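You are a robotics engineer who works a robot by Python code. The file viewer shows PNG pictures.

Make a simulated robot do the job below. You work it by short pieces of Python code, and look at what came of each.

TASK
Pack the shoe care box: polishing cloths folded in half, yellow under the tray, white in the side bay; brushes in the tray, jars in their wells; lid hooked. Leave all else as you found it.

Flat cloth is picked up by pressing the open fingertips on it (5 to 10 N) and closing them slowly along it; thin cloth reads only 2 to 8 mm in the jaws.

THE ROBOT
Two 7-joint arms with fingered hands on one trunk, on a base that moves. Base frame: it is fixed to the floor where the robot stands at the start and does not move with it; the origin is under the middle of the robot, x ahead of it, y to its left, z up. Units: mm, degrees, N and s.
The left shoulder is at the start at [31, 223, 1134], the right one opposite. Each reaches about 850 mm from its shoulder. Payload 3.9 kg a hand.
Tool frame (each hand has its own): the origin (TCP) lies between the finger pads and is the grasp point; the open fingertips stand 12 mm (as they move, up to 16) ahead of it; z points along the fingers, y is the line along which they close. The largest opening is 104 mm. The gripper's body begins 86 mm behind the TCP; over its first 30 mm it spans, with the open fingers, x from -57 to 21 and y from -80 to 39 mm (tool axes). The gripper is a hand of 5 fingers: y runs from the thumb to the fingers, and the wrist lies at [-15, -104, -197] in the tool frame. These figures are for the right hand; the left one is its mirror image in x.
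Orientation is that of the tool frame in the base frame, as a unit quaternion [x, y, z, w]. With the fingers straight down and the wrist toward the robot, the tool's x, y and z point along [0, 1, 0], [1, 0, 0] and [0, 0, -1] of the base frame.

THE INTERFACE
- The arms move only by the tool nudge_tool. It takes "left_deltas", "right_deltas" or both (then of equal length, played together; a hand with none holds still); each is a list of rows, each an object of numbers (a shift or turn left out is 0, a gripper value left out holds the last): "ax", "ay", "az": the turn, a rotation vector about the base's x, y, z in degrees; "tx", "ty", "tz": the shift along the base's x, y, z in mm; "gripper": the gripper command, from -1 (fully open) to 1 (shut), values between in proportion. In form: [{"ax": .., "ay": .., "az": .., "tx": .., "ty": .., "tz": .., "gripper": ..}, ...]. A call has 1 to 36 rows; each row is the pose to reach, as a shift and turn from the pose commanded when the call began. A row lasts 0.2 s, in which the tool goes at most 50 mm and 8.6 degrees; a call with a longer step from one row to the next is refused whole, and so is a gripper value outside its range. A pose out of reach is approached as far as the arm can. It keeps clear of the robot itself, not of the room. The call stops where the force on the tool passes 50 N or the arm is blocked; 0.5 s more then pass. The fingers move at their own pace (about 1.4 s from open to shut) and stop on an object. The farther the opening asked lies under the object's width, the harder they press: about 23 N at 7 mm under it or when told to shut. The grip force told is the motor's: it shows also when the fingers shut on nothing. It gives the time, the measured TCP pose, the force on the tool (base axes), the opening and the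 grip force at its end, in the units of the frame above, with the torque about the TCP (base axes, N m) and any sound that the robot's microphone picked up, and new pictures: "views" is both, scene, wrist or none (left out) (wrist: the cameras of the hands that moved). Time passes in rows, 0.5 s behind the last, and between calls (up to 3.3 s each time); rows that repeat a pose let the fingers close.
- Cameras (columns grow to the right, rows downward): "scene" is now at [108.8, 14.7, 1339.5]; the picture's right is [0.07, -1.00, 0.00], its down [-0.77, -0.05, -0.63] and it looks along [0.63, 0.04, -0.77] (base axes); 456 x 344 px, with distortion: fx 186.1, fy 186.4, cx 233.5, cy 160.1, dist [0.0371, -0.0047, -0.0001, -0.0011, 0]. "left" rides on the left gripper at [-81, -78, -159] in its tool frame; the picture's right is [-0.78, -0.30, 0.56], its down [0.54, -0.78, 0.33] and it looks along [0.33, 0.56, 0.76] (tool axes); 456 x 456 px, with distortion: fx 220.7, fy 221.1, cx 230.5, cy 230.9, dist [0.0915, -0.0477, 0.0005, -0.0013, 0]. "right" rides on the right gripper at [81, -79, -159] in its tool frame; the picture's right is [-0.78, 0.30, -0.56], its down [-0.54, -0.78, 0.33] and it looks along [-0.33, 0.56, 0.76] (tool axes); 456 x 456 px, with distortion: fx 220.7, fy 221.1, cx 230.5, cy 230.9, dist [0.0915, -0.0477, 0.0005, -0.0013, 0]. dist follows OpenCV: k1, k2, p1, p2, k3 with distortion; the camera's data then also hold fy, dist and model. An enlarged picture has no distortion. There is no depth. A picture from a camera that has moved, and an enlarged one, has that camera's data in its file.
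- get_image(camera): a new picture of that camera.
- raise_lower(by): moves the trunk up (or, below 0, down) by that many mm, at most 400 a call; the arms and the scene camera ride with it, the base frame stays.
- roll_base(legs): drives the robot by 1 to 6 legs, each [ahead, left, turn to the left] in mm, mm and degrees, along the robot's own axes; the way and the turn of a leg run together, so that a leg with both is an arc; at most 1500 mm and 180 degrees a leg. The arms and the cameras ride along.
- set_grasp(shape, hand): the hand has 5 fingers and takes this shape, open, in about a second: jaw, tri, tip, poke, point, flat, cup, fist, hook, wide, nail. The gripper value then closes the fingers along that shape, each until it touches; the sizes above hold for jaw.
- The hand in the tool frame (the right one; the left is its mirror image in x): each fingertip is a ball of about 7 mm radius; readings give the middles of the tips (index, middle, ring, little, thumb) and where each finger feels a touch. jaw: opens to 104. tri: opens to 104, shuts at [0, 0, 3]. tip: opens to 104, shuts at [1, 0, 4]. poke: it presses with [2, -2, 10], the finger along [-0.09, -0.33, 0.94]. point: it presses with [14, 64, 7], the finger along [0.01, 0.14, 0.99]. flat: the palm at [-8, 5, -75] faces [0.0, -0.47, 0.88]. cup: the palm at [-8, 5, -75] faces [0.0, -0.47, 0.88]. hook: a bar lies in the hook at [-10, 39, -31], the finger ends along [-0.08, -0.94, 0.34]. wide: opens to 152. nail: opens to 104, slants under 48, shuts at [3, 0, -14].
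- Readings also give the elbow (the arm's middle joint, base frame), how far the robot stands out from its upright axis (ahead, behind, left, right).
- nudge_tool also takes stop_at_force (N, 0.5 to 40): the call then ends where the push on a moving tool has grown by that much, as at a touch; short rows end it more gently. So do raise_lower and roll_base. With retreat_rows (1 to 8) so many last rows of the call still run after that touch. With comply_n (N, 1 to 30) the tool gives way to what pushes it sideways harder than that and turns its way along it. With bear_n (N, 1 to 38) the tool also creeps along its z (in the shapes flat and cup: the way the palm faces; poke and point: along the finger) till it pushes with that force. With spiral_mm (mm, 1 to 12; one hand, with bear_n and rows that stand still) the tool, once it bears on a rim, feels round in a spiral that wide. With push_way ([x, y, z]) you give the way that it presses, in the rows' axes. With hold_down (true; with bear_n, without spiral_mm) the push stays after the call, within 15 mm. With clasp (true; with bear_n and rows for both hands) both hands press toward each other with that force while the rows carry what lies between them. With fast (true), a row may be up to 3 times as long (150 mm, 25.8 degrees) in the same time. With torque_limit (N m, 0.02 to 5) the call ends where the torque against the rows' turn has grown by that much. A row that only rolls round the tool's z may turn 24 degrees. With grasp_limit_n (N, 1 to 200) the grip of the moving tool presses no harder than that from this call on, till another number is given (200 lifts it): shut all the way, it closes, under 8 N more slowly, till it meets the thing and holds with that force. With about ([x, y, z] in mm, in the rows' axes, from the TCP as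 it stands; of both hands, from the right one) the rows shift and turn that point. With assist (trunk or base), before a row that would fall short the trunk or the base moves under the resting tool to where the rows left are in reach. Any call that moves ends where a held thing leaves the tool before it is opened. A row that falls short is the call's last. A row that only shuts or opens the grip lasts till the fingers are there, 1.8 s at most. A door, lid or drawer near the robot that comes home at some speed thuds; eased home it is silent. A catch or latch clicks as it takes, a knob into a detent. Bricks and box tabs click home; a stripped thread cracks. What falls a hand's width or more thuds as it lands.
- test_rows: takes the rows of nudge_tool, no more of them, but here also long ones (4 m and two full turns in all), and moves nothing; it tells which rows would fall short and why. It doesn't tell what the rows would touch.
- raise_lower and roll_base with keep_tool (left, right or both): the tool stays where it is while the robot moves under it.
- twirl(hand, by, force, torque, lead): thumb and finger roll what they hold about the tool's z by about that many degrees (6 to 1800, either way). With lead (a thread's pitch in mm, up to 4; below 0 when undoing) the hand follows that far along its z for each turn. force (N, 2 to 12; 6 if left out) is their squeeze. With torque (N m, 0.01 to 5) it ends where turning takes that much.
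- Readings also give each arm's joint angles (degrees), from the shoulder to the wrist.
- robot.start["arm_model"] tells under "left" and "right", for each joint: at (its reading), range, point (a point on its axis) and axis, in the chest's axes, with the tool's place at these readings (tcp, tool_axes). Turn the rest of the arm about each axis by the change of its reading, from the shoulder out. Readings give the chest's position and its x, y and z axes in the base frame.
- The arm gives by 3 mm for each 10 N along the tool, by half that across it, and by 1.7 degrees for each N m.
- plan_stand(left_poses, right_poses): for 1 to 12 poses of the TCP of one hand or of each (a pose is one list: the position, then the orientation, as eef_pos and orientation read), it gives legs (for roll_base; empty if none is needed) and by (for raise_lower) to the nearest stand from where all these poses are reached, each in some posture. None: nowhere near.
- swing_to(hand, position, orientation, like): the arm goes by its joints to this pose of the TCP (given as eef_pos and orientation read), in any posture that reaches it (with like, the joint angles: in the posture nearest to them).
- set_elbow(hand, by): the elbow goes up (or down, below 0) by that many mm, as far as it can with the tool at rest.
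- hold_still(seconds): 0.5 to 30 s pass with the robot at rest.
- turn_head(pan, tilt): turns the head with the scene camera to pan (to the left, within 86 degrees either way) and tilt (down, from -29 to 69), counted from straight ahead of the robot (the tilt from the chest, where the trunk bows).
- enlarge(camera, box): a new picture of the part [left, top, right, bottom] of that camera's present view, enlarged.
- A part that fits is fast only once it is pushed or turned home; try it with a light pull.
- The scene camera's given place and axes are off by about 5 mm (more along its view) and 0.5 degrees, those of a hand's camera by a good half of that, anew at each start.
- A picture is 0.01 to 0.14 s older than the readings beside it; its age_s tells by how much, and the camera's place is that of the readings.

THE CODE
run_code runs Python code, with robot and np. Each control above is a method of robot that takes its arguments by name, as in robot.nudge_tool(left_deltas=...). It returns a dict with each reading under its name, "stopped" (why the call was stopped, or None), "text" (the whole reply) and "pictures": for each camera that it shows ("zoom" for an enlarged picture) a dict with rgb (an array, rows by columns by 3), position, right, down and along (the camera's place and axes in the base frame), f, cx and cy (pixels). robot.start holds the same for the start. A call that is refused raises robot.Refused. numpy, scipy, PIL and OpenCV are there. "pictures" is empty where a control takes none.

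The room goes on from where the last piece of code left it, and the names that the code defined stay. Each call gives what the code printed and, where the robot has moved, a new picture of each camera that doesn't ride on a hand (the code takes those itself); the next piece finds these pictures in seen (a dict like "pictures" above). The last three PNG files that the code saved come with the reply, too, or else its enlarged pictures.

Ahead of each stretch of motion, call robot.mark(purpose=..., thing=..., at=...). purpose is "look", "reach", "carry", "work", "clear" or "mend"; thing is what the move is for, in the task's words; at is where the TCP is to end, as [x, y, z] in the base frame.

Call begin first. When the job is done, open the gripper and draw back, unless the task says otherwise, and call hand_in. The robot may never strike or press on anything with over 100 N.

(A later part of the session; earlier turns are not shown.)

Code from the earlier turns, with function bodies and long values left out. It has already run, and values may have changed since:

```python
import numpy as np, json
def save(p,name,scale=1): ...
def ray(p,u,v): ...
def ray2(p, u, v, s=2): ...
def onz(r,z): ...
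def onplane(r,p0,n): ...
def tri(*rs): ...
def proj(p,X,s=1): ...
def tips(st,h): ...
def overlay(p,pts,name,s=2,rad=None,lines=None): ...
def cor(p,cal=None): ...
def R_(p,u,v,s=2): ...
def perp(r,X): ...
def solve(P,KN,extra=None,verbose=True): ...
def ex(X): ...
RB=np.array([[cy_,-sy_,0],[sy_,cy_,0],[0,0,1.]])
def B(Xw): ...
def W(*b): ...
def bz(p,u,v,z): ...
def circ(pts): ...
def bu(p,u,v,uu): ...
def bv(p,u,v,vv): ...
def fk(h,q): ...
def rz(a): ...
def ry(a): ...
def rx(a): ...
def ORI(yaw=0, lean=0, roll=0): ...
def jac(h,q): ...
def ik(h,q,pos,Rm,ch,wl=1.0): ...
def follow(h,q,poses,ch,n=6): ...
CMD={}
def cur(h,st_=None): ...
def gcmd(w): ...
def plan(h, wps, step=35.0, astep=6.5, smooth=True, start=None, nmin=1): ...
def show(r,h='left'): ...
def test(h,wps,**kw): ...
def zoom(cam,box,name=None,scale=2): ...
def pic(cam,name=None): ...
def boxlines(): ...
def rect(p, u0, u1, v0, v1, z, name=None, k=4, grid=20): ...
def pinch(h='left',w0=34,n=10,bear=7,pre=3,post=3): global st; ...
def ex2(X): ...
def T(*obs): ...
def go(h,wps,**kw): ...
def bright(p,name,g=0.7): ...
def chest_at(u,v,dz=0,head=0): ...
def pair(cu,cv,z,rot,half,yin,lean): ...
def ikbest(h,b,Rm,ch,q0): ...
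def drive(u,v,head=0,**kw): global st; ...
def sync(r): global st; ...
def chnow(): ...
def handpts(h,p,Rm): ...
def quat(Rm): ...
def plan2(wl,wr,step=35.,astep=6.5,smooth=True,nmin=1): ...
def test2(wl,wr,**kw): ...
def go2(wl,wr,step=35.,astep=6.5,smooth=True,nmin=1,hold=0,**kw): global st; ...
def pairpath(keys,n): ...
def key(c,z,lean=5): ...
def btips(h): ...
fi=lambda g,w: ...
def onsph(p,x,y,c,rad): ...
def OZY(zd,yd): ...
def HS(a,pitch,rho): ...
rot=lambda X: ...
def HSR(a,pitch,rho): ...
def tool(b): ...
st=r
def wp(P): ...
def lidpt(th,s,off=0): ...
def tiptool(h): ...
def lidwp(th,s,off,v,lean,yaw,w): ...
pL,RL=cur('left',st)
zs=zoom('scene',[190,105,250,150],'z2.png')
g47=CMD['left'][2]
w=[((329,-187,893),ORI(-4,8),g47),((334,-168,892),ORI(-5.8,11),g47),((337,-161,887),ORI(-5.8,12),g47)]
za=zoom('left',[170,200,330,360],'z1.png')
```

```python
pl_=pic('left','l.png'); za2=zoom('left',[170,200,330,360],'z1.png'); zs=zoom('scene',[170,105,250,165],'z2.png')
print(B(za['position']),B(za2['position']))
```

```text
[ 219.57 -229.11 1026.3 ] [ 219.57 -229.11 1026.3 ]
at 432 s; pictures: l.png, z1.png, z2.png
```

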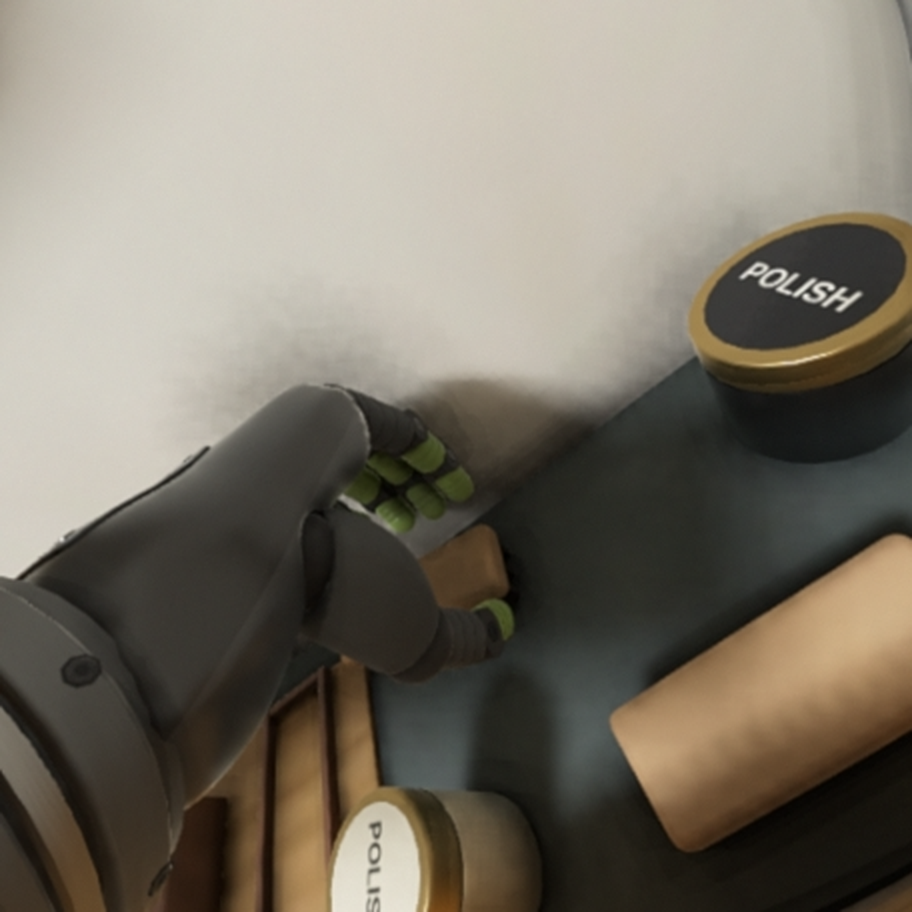

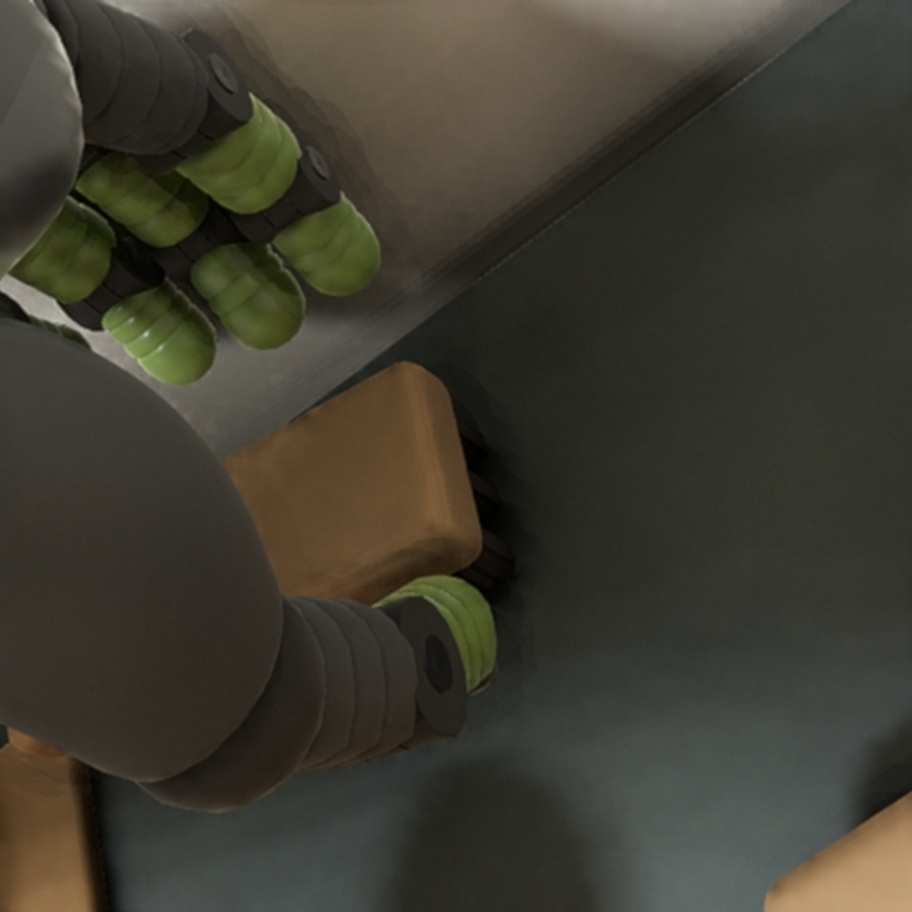

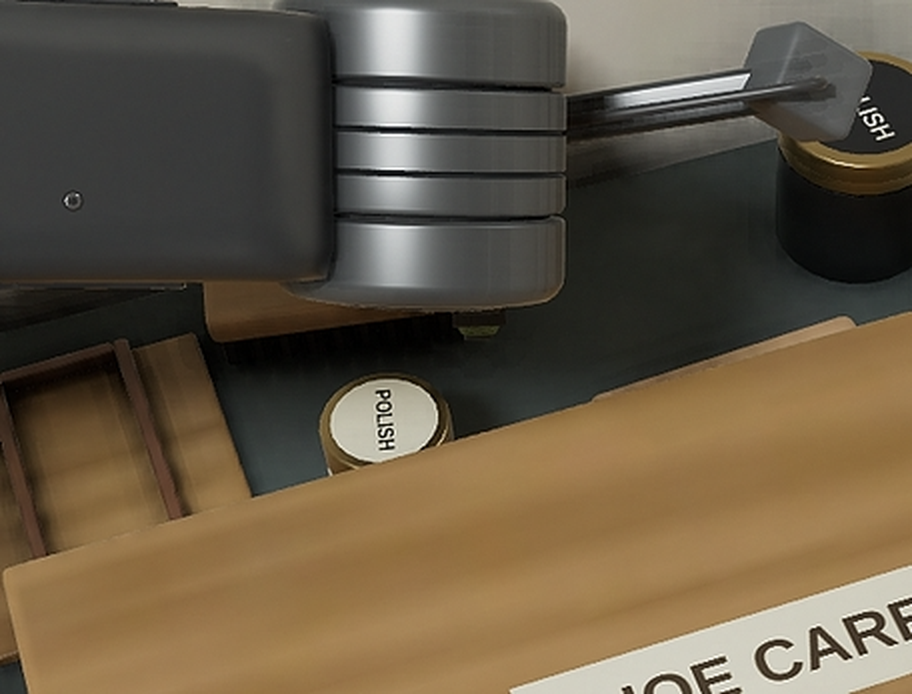

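```python
g50=gcmd(51)
r=go('left',[((332,-150,890),ORI(-7.5,13),g50),((334,-139,887),ORI(-8.7,14),g50)],step=8,astep=3); print(btips('left'))
za=zoom('left',[170,200,330,360],'z1.png'); rect(za,280,390,-200,-80,877,'q1.png',6)
```

```text
left B [ 334.5 -138.2  885.3] z [ 0.24 -0.04 -0.97] y [ 0.96 -0.15  0.24] F [ 0.4 -0.1 -0.4] w 49.9 gf 0.0 elbow [ 165.  177. 1169.] q [  85   27 -109   93   28  -68  102] stop: None
    left joints allow a turn about the tool's z of: [60.0, -120.0]
[[ 365. -149.  890.]
 [ 369. -132.  890.]
 [ 370. -116.  893.]
 [ 372. -101.  905.]
 [ 304. -134.  874.]]
at 434 s; pictures: scene, z1.png, q1.png
```

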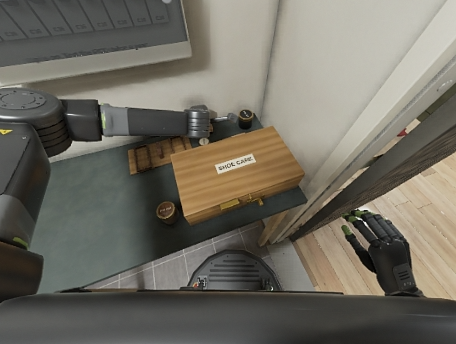

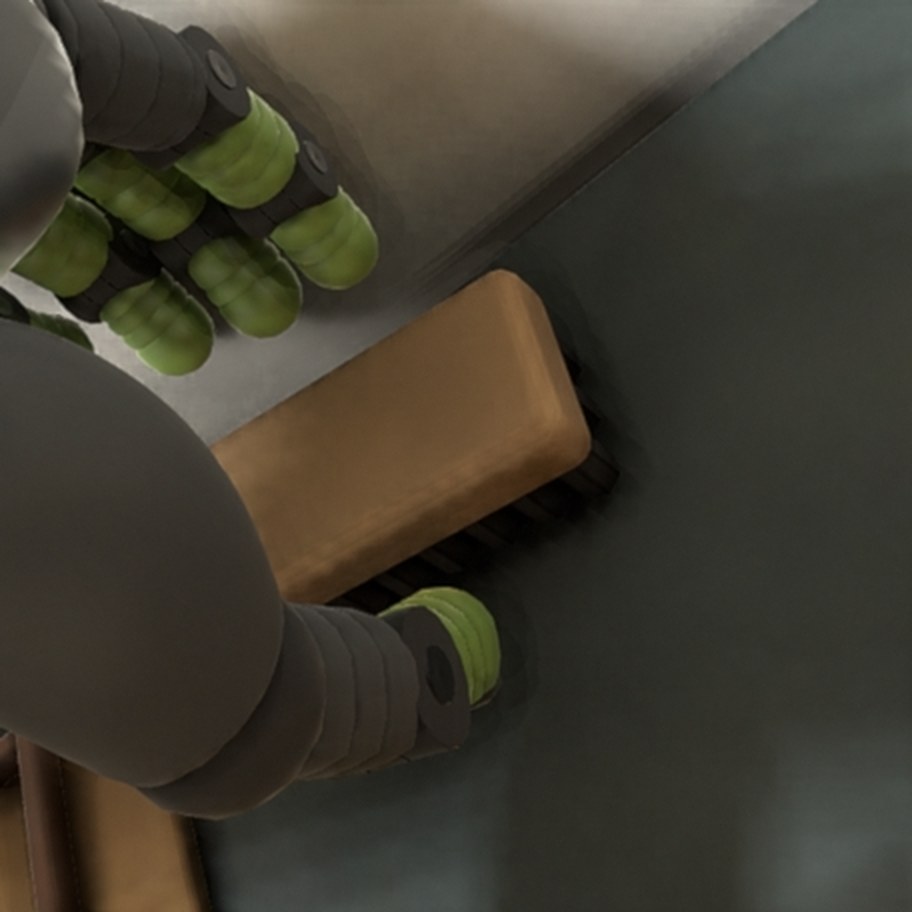

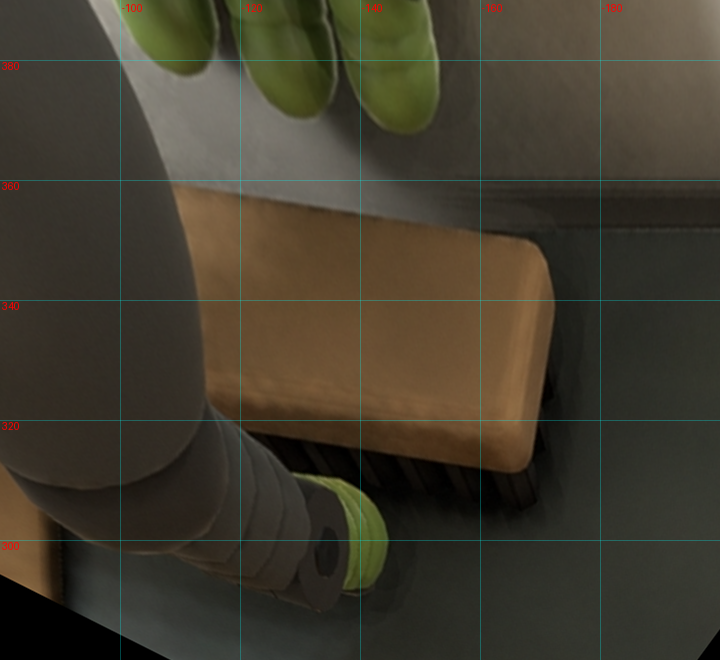

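```python
r=go('left',[((334.5,-138.5,872),ORI(-8.7,14),g50)],step=4,stop_at_force=2.5); print(btips('left'))
za=zoom('left',[170,200,330,360],'z1.png'); rect(za,280,390,-200,-80,877,'q1.png',6)
```

```text
left B [ 333.6 -139.   873. ] z [ 0.24 -0.04 -0.97] y [ 0.96 -0.15  0.24] F [-0.3 -0.4 -0.1] w 49.9 gf 0.0 elbow [ 160.  173. 1164.] q [  84   27 -111   92   27  -68  103] stop: None
    left joints allow a turn about the tool's z of: [60.0, -120.0]
[[ 364. -150.  877.]
 [ 368. -133.  877.]
 [ 370. -117.  881.]
 [ 371. -102.  893.]
 [ 303. -134.  862.]]
at 436 s; pictures: scene, z1.png, q1.png
```

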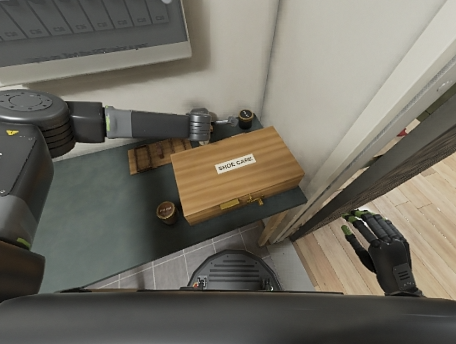

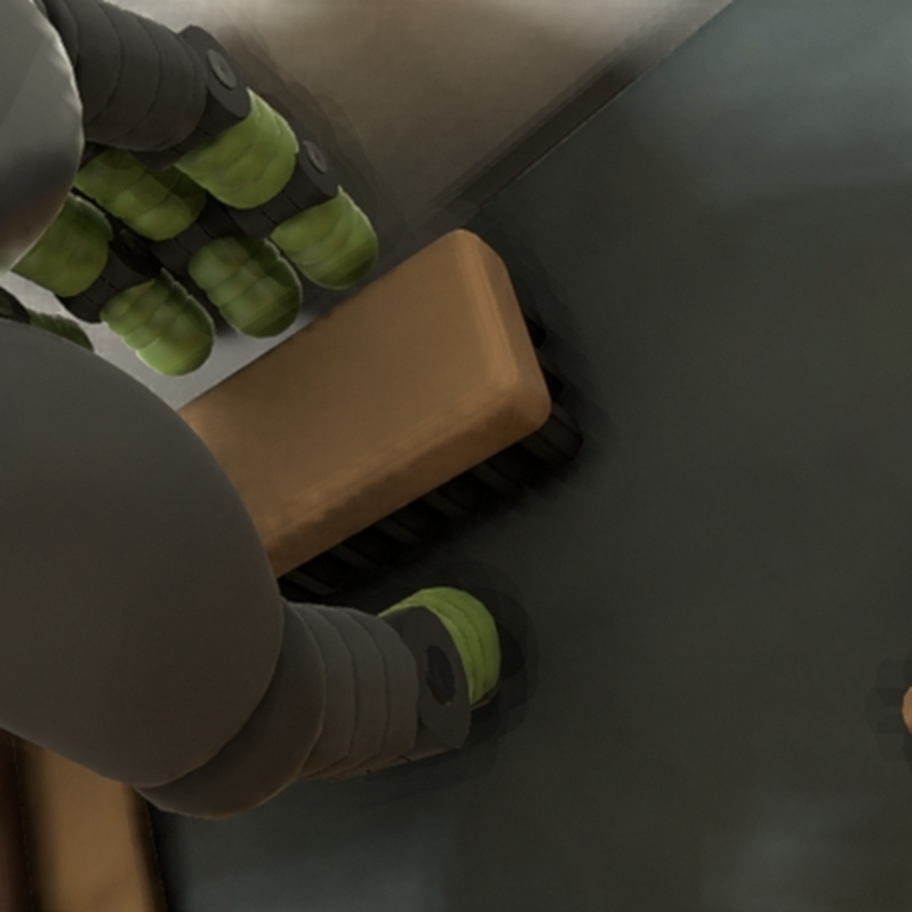

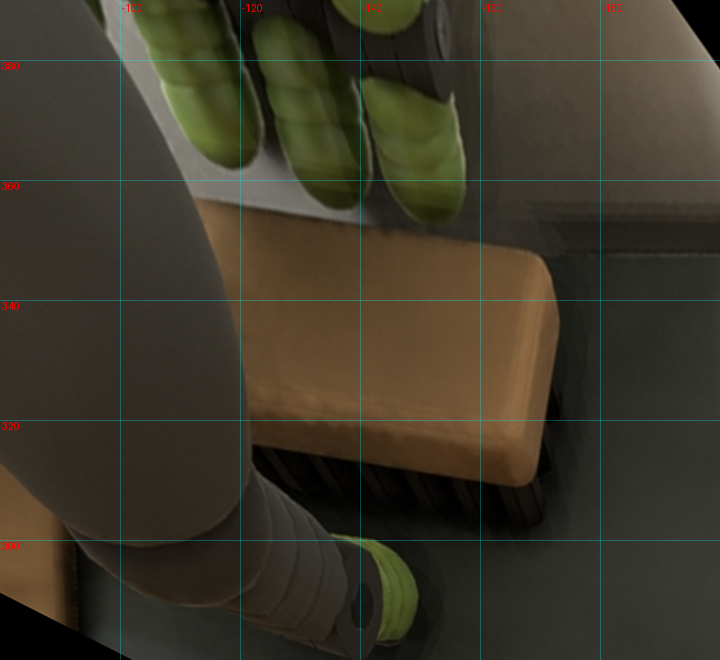

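```python
robot.mark(purpose='reach',thing='brush behind the box',at=[float(x) for x in W(329,-138,873.5)])
r=go('left',[((329,-138,873.5),ORI(-8.7,4),g50)],step=4,astep=3); print(btips('left'))
if np.linalg.norm(r['left_contact_force'])<3:
    r=go('left',[((329,-138,873.5),ORI(-8.7,4),1.0)],nmin=1,hold=1,grasp_limit_n=12); print(btips('left'))
za=zoom('left',[170,200,330,360],'z1.png'); rect(za,280,390,-200,-80,875,'q1.png',6)
```

```text
left B [ 329.7 -137.6  873. ] z [ 0.07 -0.01 -1.  ] y [ 0.99 -0.15  0.07] F [-0.1  0.4 -0.5] w 50.6 gf 0.0 elbow [ 163.  173. 1172.] q [  86   26 -108   88   40  -64   93] stop: None
    left_touch: [-, [12.2, 62.7, -34.5], -, -, -]
    left joints allow a turn about the tool's z of: [50.0, -100.0]
[[ 361. -149.  872.]
 [ 365. -131.  872.]
 [ 366. -115.  876.]
 [ 370. -101.  888.]
 [ 298. -133.  867.]]
left B [ 330.7 -137.2  873.8] z [ 0.07 -0.   -1.  ] y [ 0.99 -0.15  0.07] F [ 0.8 -0.6  0.1] w 33.1 gf 0.0 elbow [ 161.  175. 1170.] q [  86   26 -108   88   41  -65   93] stop: None
    left_touch: [-, [10.9, 16.6, 3.2], -, -, [-2.1, -18.0, 4.0]]
    left joints allow a turn about the tool's z of: [50.0, -100.0]
[[ 352. -146.  871.]
 [ 355. -130.  872.]
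 [ 357. -114.  876.]
 [ 363.  -99.  888.]
 [ 306. -134.  869.]]
at 438 s; pictures: scene, z1.png, q1.png
```

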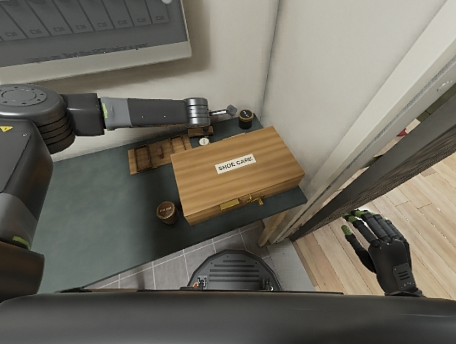

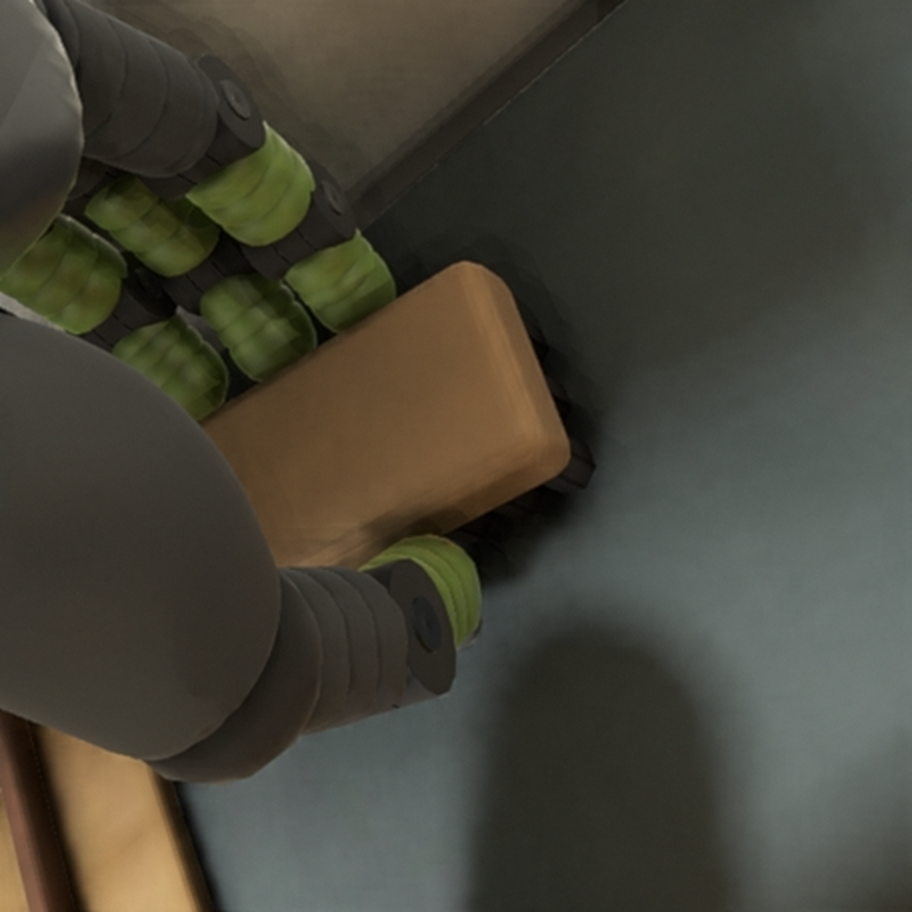

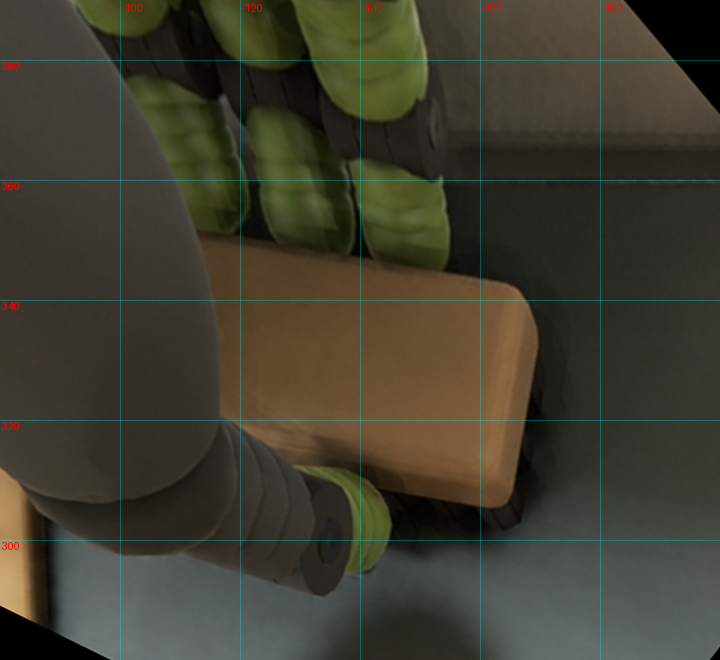

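```python
RT1=ORI(-87.5,4)
w=[((327,-136,895),ORI(-9,4),1.0),((312,-115,935),ORI(-20,4),1.0),((293,-62,940),ORI(-52,4),1.0),((280,-30,918),ORI(-78,4),1.0),((276.5,-22.7,897),RT1,1.0)]
t=test('left',w)
follow('left',st['left_joint angles'],[('a',x[0],x[1]) for x in w],chnow());
if 'every row' in t['text']:
    robot.mark(purpose='carry',thing='brush into the tray',at=[float(x) for x in W(276.5,-22.7,881)])
    r=go('left',w,step=20,hold=1); print(btips('left'))
za=zoom('left',[150,200,350,400],'z1.png'); zs=zoom('scene',[120,115,220,185],'z2.png'); pl_=pic('left','l.png')
```

```text
13 rows: ['every row is in reach', 'left fingertips at the last pose, as now bent (base frame): [[698.0, 265.0, 894.0], [715.0, 266.0, 894.0], [731.0, 269.0, 898.0], [747.0, 268.0, 910.0], [698.0, 312.0, 892.0]]']
a          err   0.0 q [  88   27 -107   90   43  -66   92] elbow [ 161.  169. 1185.] wrist [ 211. -112. 1086.]
a          err   0.0 q [  93   35 -107  100   46  -61   82] elbow [ 155.  217. 1212.] wrist [ 202.  -69. 1126.]
a          err   0.0 q [  99   51 -114  105   65  -35   38] elbow [ 123.  303. 1230.] wrist [ 224.   35. 1131.]
a          err   0.0 q [  91   57 -108   98  106  -34  -28] elbow [ 107.  331. 1203.] wrist [ 260.   87. 1109.]
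a          err   0.0 q [  85   57 -103   93  116  -39  -48] elbow [ 108.  329. 1183.] wrist [ 277.   96. 1088.]
left B [275.1 -22.7 897.6] z [-0.   -0.07 -1.  ] y [ 0.05 -1.    0.07] F [-0.3 -0.1 -0.4] w 28.7 gf 11.7 elbow [ 115.  326. 1183.] q [  85   55 -104   91  118  -39  -49] stop: None
    left_touch: [[-6.3, 15.9, 3.6], [10.6, 15.3, 2.9], [27.1, 16.1, -0.9], -, [-1.3, -18.1, 4.1]]
    left joints allow a turn about the tool's z of: [140.0, -10.0]
[[270. -44. 895.]
 [286. -44. 895.]
 [303. -43. 898.]
 [319. -39. 910.]
 [274.   0. 893.]]
at 441 s; pictures: scene, z1.png, z2.png, l.png
```

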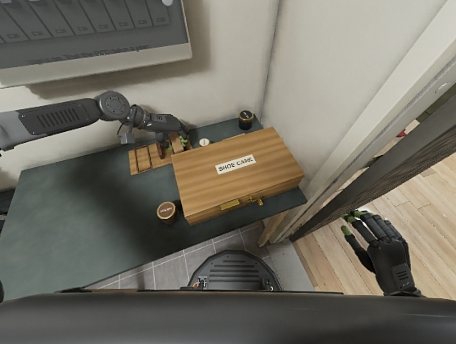

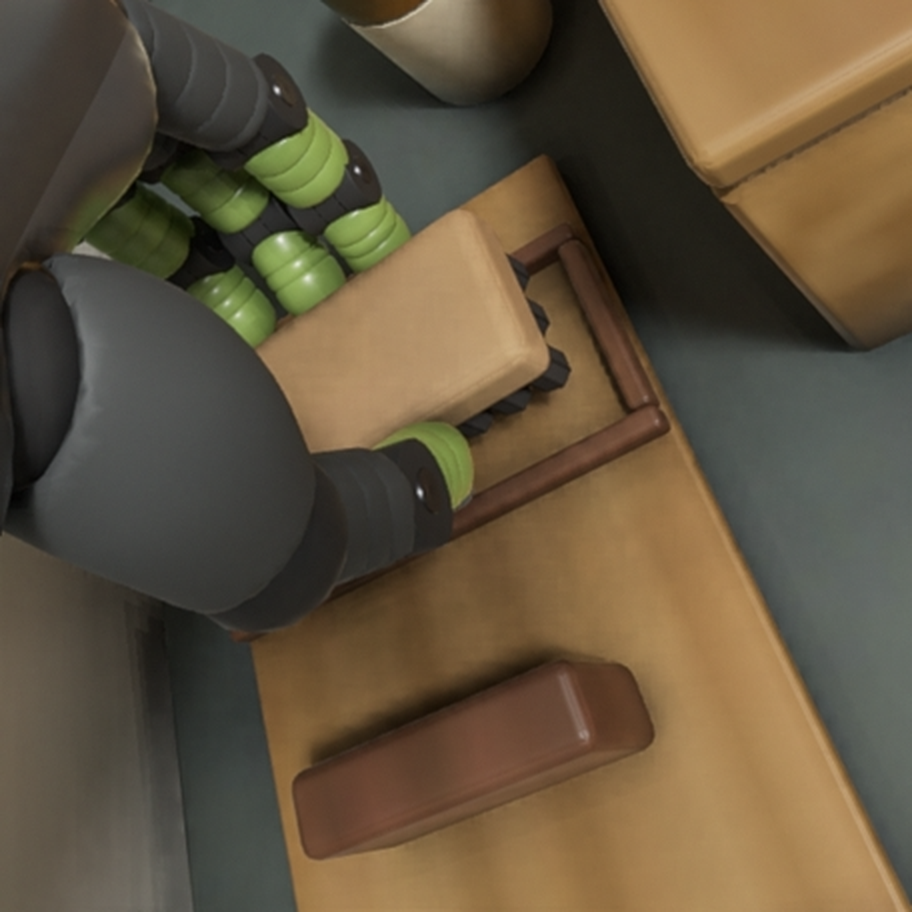

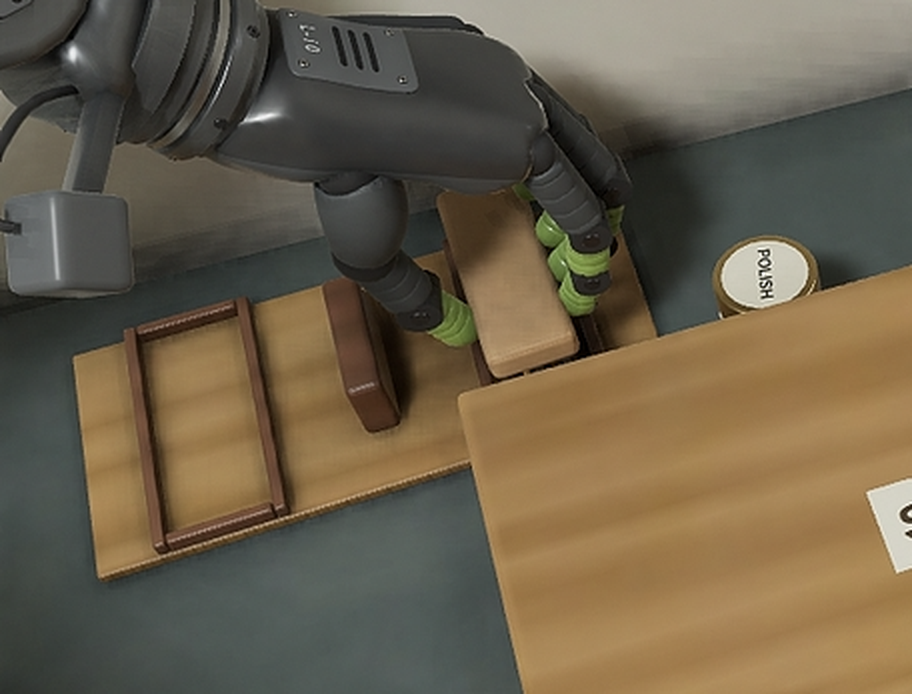

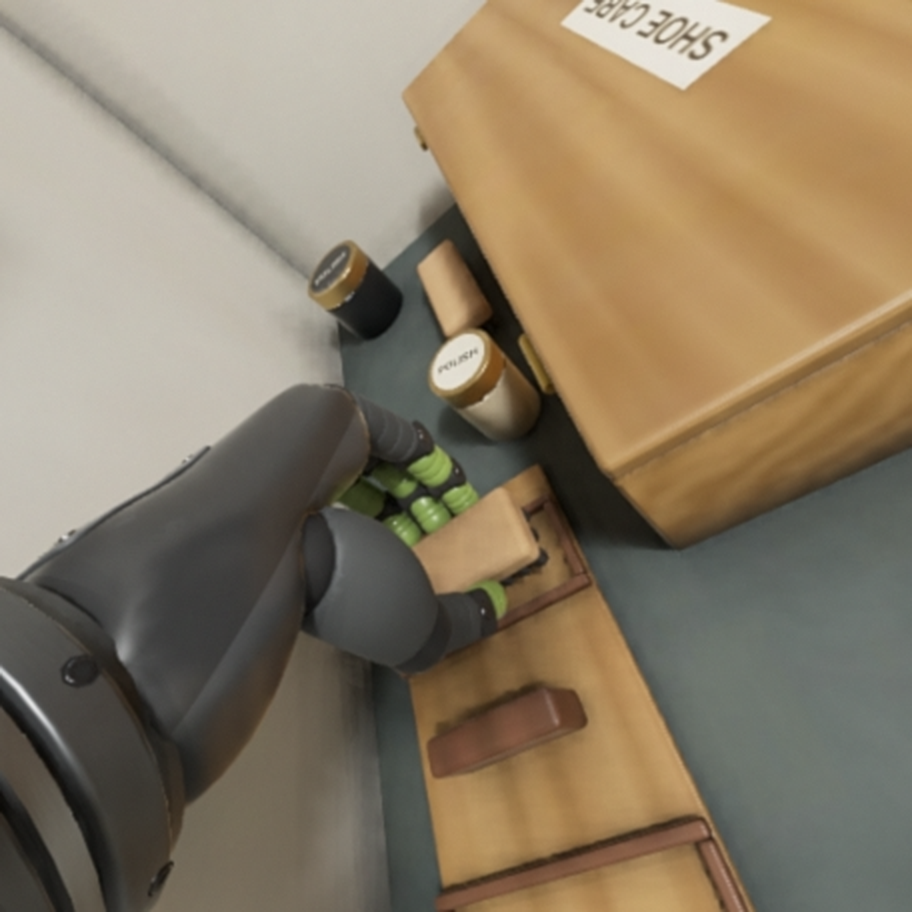

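```python
rect(za,220,360,-80,80,864,'q1.png',5); rect(za,220,360,-80,80,898,'q2.png',5)
print('brush FL top',T((za,522,358),(zs,492,360)),'FR top',T((za,470,214),(zs,572,335)),'FL low',T((za,543,374),(zs,497,377)))
print('scene top corners',bz(zs,438,196,898),bz(zs,492,360,898),bz(zs,572,335,898))
print('frame',bz(za,566,230,864),bz(za,660,412,864),bz(za,236,636,864), 'scene',bz(zs,447,243,864),bz(zs,487,383,864),bz(zs,597,347,864))
print('handle',T((za,582,738),(zs,349,392)),T((za,560,665),(zs,375,384)),T((za,305,855),(zs,323,285)),T((za,297,773),(zs,350,278)))
print('L frame',T((pl_,705,822),(zs,281,508)),T((pl_,440,897),(zs,241,300)), bz(zs,157,545,864), bz(zs,129,331,864))
print('bristle',bz(za,565,382,873.5),bz(za,527,275,873.5))
```

```text
brush FL top (array([248.5,  -8.1, 898.1]), array([0.5, 0.5])) FR top (array([248.9, -38.1, 898.9]), array([1., 1.])) FL low (array([248.9,  -7.6, 888.2]), array([0.1, 0.1]))
scene top corners [337.88  -1.97 898.  ] [249.16  -8.27 898.  ] [250.8  -38.52 898.  ]
frame [241.85 -44.59 864.  ] [238.55  -1.3  864.  ] [345.2    4.36 864.  ] scene [344.63   2.88 864.  ] [266.98  -0.57 864.  ] [270.02 -44.79 864.  ]
handle (array([264. ,  46.2, 884.3]), array([0.5, 0.5])) (array([263. ,  36.1, 886.2]), array([0.5, 0.5])) (array([318.2,  49.1, 886.4]), array([0.3, 0.3])) (array([313.8,  37.7, 890.8]), array([0.2, 0.2]))
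L frame (array([235.2,  80.7, 864.2]), array([0.8, 0.8])) (array([328.9,  82.1, 878.3]), array([0.4, 0.4])) [233.92 126.23 864.  ] [340.9  129.97 864.  ]
bristle [250.67 -10.66 873.5 ] [250.3 -34.4 873.5]
at 441 s; pictures: q1.png, q2.png
```

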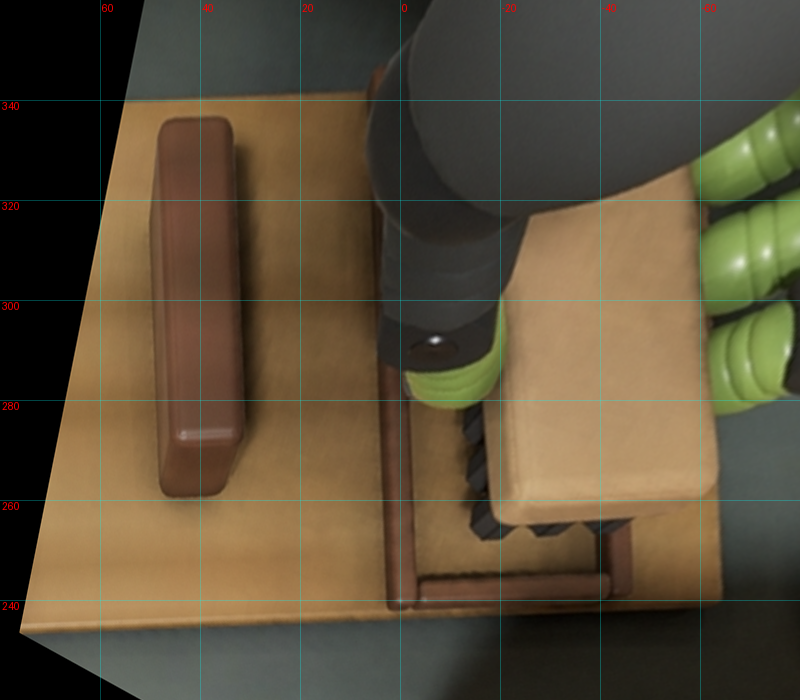

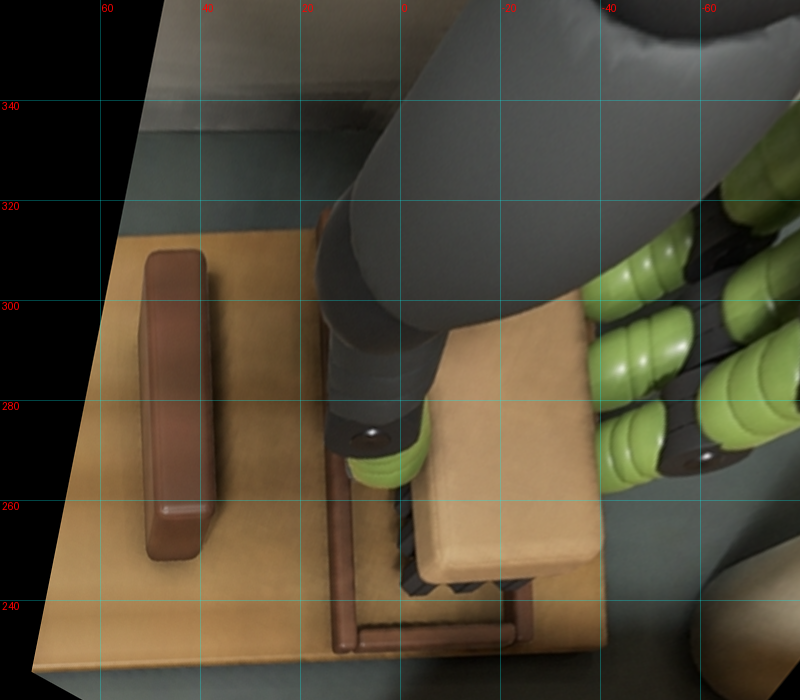

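```python
RT1=ORI(-88.5,4)
r=go('left',[((274.5,-23,888),RT1,1.0),((274.5,-23,877),RT1,1.0)],step=4,stop_at_force=2.5); print(btips('left'))
za=zoom('left',[150,200,350,400],'z1.png'); zs=zoom('scene',[120,115,220,185],'z2.png')
```

```text
left B [274.6 -24.3 879. ] z [ 0.01 -0.07 -1.  ] y [ 0.03 -1.    0.07] F [0.3 0.4 1. ] w 28.7 gf 11.7 elbow [ 120.  322. 1175.] q [  82   54 -103   90  117  -38  -51] stop: stopped in row 6 (left hand): the force on the tool changed by as much as was asked; the commanded pose now lies on the row's line, as far along as the tool got
    left_touch: [[-6.3, 16.0, 4.3], [11.5, 16.6, 3.1], [27.0, 16.1, 0.2], -, [-0.3, -17.9, 2.3]]
    left joints allow a turn about the tool's z of: [140.0, -10.0]
    stopped in row 6 (left hand): the force on the tool changed by as much as was asked; the commanded pose now lies on the row's line, as far along as the tool got
[[269. -46. 876.]
 [286. -46. 876.]
 [302. -45. 880.]
 [318. -41. 892.]
 [274.  -2. 874.]]
at 443 s; pictures: scene, z1.png, z2.png
```

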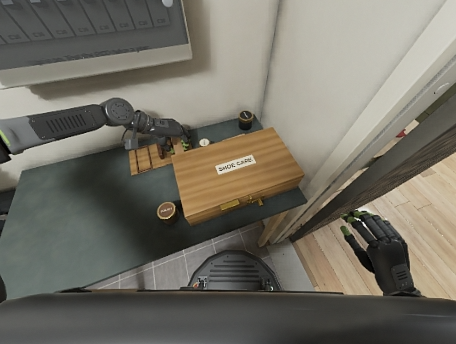

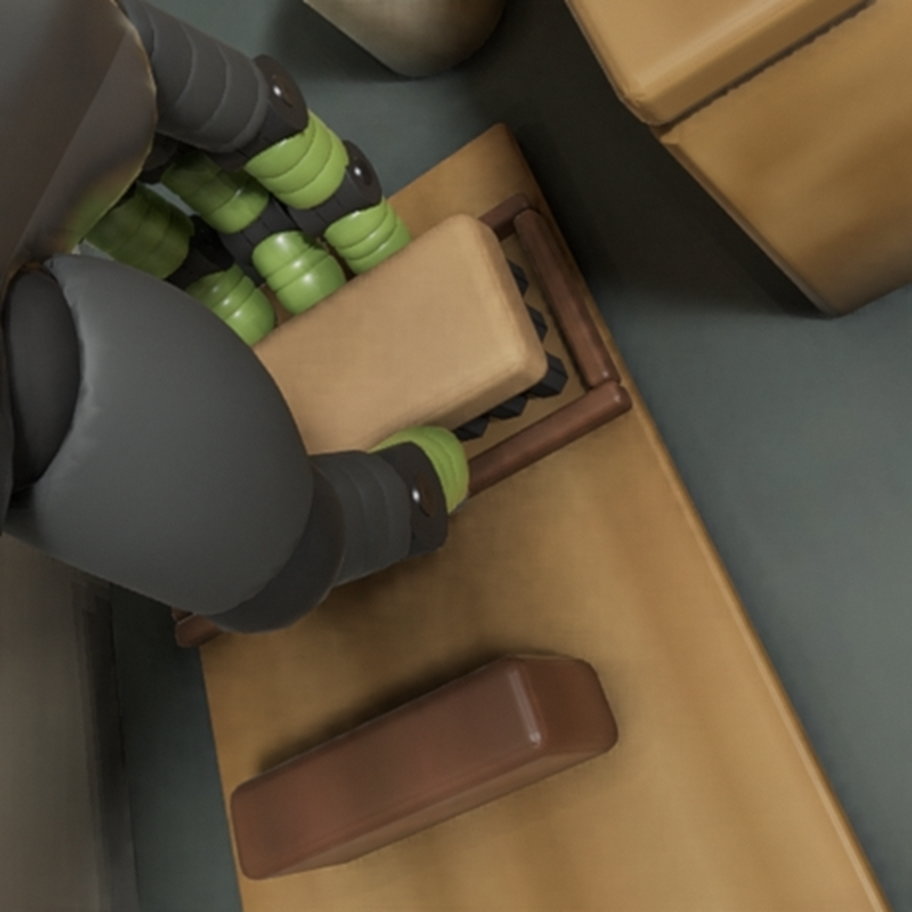

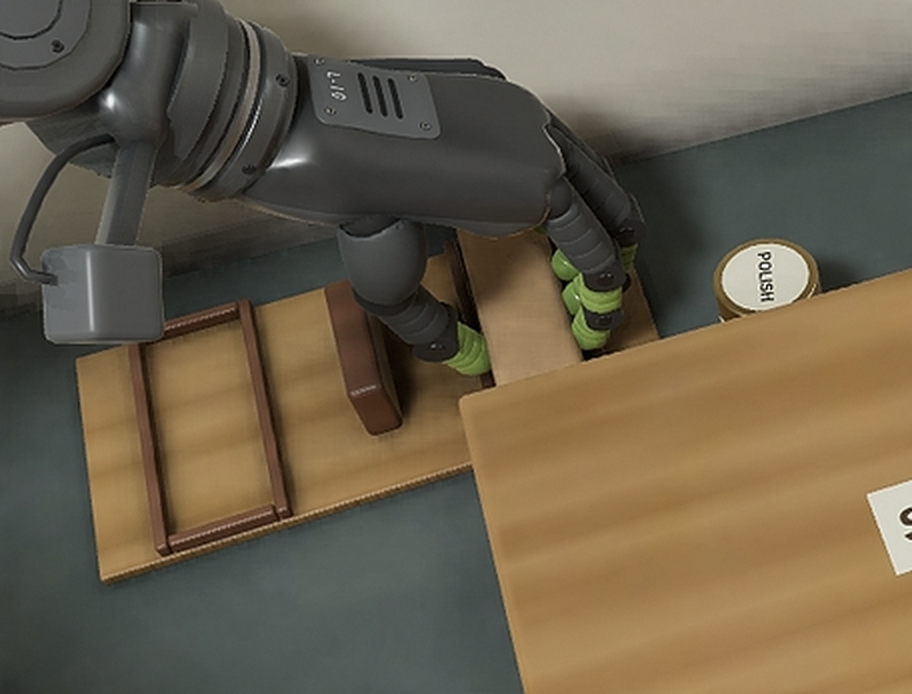

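```python
def tcp_for(c,Rm,off): return tuple(np.array(c,float)-RB.T@Rm@np.array(off,float))
robot.mark(purpose='clear',thing='brush in the tray',at=[float(x) for x in W(274.6,-24,903)])
r=go('left',[((274.6,-24,879.5),RT1,gcmd(44))],nmin=1)
RJ=ORI(-80,0,10); JB=np.array([325.5,-302,898]); GJ=tcp_for(JB,RJ,(2.5,0,3.3)); print(GJ)
w=[((274.6,-24,903),RT1,gcmd(44)),((272,-55,940),ORI(-76,2,10),gcmd(52)),((295,-190,960),ORI(-72,0,10),gcmd(66)),((320,-295,950),RJ,gcmd(74)),((GJ[0],GJ[1],932),RJ,gcmd(74))]
t=test('left',w+[(GJ,RJ,gcmd(74))])
follow('left',st['left_joint angles'],[('a',x[0],x[1]) for x in w],chnow());
```

```text
left B [274.1 -22.8 878.4] z [-0.   -0.07 -1.  ] y [ 0.03 -1.    0.07] F [-0.5  0.4  0.4] w 32.9 gf 0.1 elbow [ 114.  322. 1173.] q [  82   54 -103   89  118  -38  -52] stop: None
    left joints allow a turn about the tool's z of: [140.0, -10.0]
(np.float64(322.51105098753027), np.float64(-302.52703235486035), np.float64(900.815745140773))
12 rows: ['every row is in reach', 'left fingertips at the last pose, as now bent (base frame): [[777.0, -10.0, 896.0], [793.0, -6.0, 899.0], [809.0, -2.0, 905.0], [820.0, 4.0, 921.0], [769.0, 39.0, 898.0]]']
a          err   0.0 q [  85   57 -103   93  117  -40  -49] elbow [ 107.  328. 1188.] wrist [ 277.   95. 1094.]
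a          err   0.0 q [  95   55 -110  108   76  -34    1] elbow [ 114.  318. 1221.] wrist [ 216.   47. 1133.]
a          err   0.0 q [  95   30 -106   90   75  -41   14] elbow [ 159.  185. 1229.] wrist [ 235.  -99. 1156.]
a          err   0.0 q [  89   11 -100   61   90  -42  -12] elbow [ 153.   77. 1197.] wrist [ 273. -197. 1146.]
a          err   0.0 q [  87    9 -100   58   91  -41  -13] elbow [ 150.   66. 1186.] wrist [ 275. -204. 1128.]
at 444 s; pictures: scene
```

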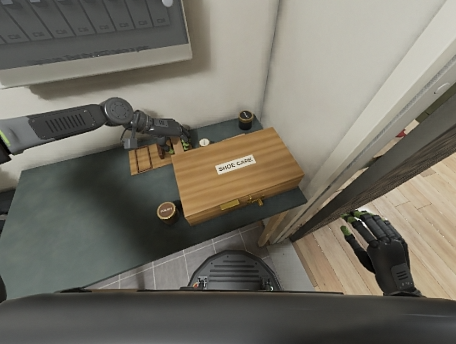

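```python
robot.mark(purpose='reach',thing='black polish jar',at=[float(x) for x in W(GJ)])
w=[((274.6,-24,903),RT1,gcmd(46)),((274,-55,932),ORI(-76,2,10),gcmd(54)),((297,-190,940),ORI(-72,0,10),gcmd(72)),((319,-292,940),RJ,gcmd(75)),((GJ[0],GJ[1],930),RJ,gcmd(75))]
r=go('left',w,step=28,hold=1); print(btips('left'))
za=zoom('left',[170,190,370,390],'z1.png'); rect(za,260,390,-370,-230,911,'q1.png',5); zs=zoom('scene',[120,115,220,185],'z2.png')
```

```text
left B [ 322.  -303.7  929.8] z [ 0.17  0.03 -0.98] y [ 0.17 -0.98 -0.  ] F [-0.1  0.2  0.3] w 74.2 gf 0.1 elbow [ 149.   64. 1187.] q [  87    7 -101   53   94  -41  -17] stop: None
    left joints allow a turn about the tool's z of: [30.0, -10.0]
[[ 325. -348.  925.]
 [ 341. -345.  927.]
 [ 358. -343.  933.]
 [ 368. -339.  949.]
 [ 314. -259.  927.]]
at 447 s; pictures: scene, z1.png, q1.png, z2.png
```

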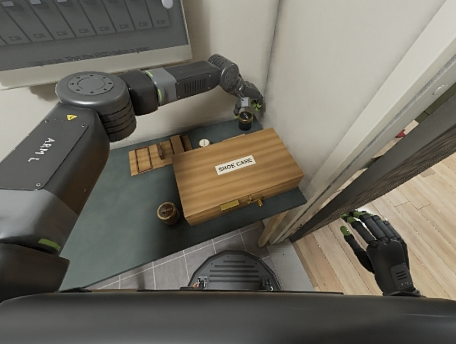

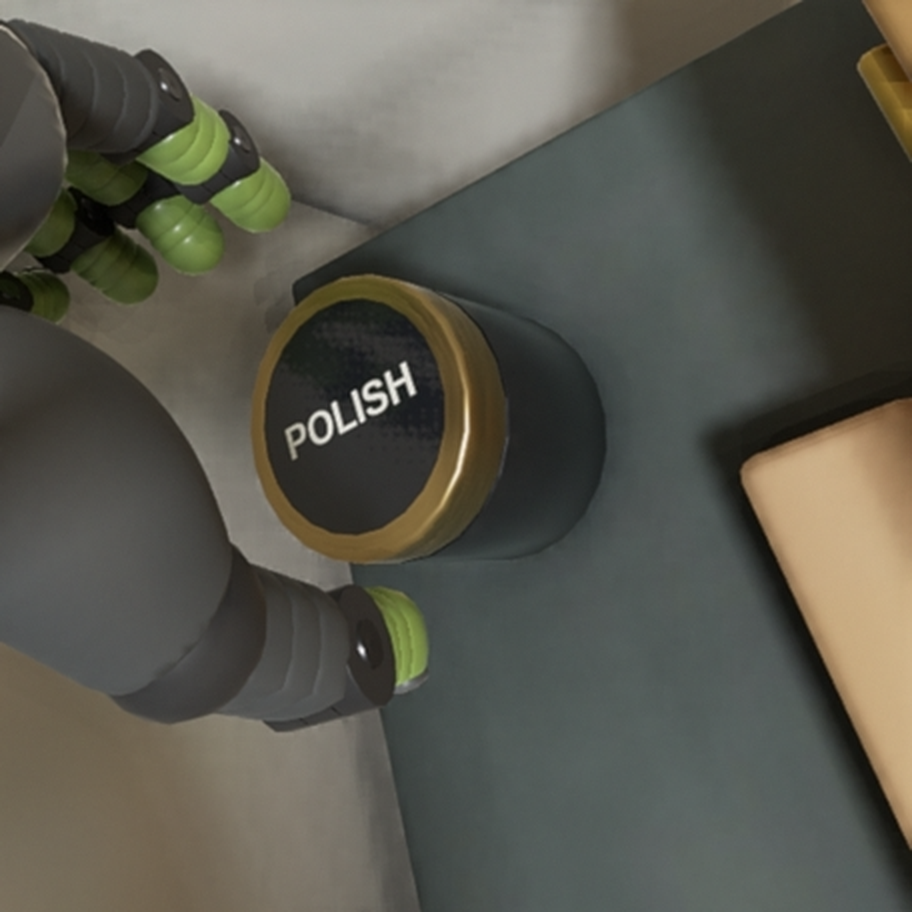

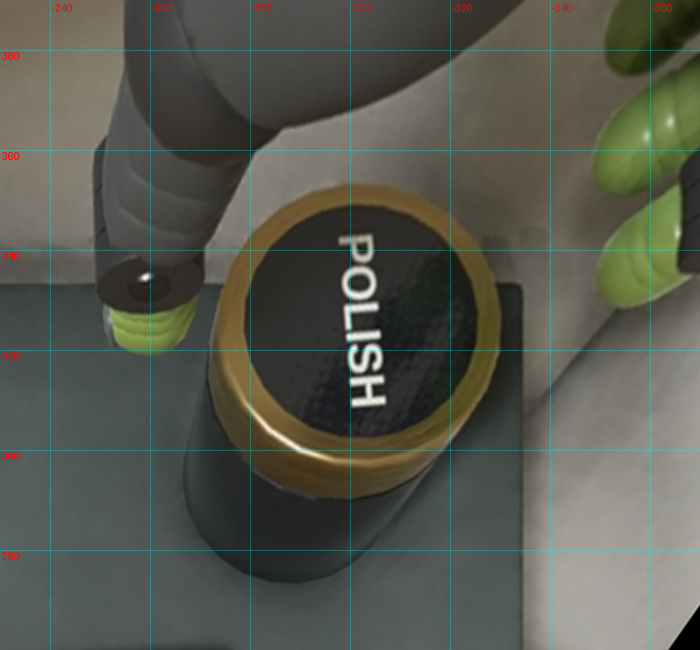

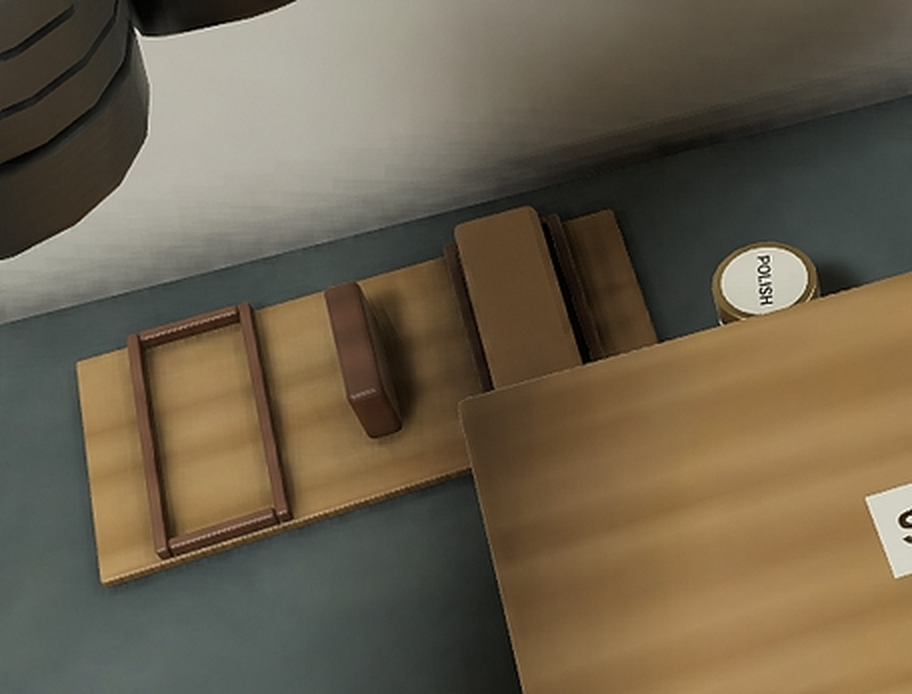

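```python
GJ=(GJ[0],GJ[1],899.)
r=go('left',[(GJ,RJ,gcmd(75))],step=11)
if np.linalg.norm(r['left_contact_force'])<2.5:
    r=go('left',[(GJ,RJ,1.0)],nmin=1,hold=3,grasp_limit_n=14); print(btips('left'))
za=zoom('left',[170,190,370,390],'z1.png')
```

```text
left B [ 323.2 -302.8  898.6] z [ 0.17  0.02 -0.99] y [ 0.17 -0.99  0.  ] F [-0.1 -0.3 -0.7] w 74.3 gf 0.1 elbow [ 146.   57. 1172.] q [  85    6 -103   51   97  -37  -20] stop: None
    left joints allow a turn about the tool's z of: [20.0, 0.0]
left B [ 322.4 -301.8  900.1] z [ 0.17  0.03 -0.98] y [ 0.17 -0.98 -0.  ] F [-0.6  0.3 -0.6] w 53.2 gf 14.2 elbow [ 148.   55. 1172.] q [  85    6 -104   51   96  -37  -18] stop: None
    left_mean force: [0.19, -0.43, 0.32]
    left_touch: [[-5.6, 28.0, 3.4], [9.8, 28.3, 3.9], -, -, [0.5, -28.0, 3.8]]
    right_mean force: [-0.22, 0.12, -0.05]
    left joints allow a turn about the tool's z of: [20.0, 0.0]
[[ 322. -335.  895.]
 [ 340. -334.  898.]
 [ 355. -326.  904.]
 [ 369. -337.  920.]
 [ 317. -268.  897.]]
at 450 s; pictures: scene, z1.png
```

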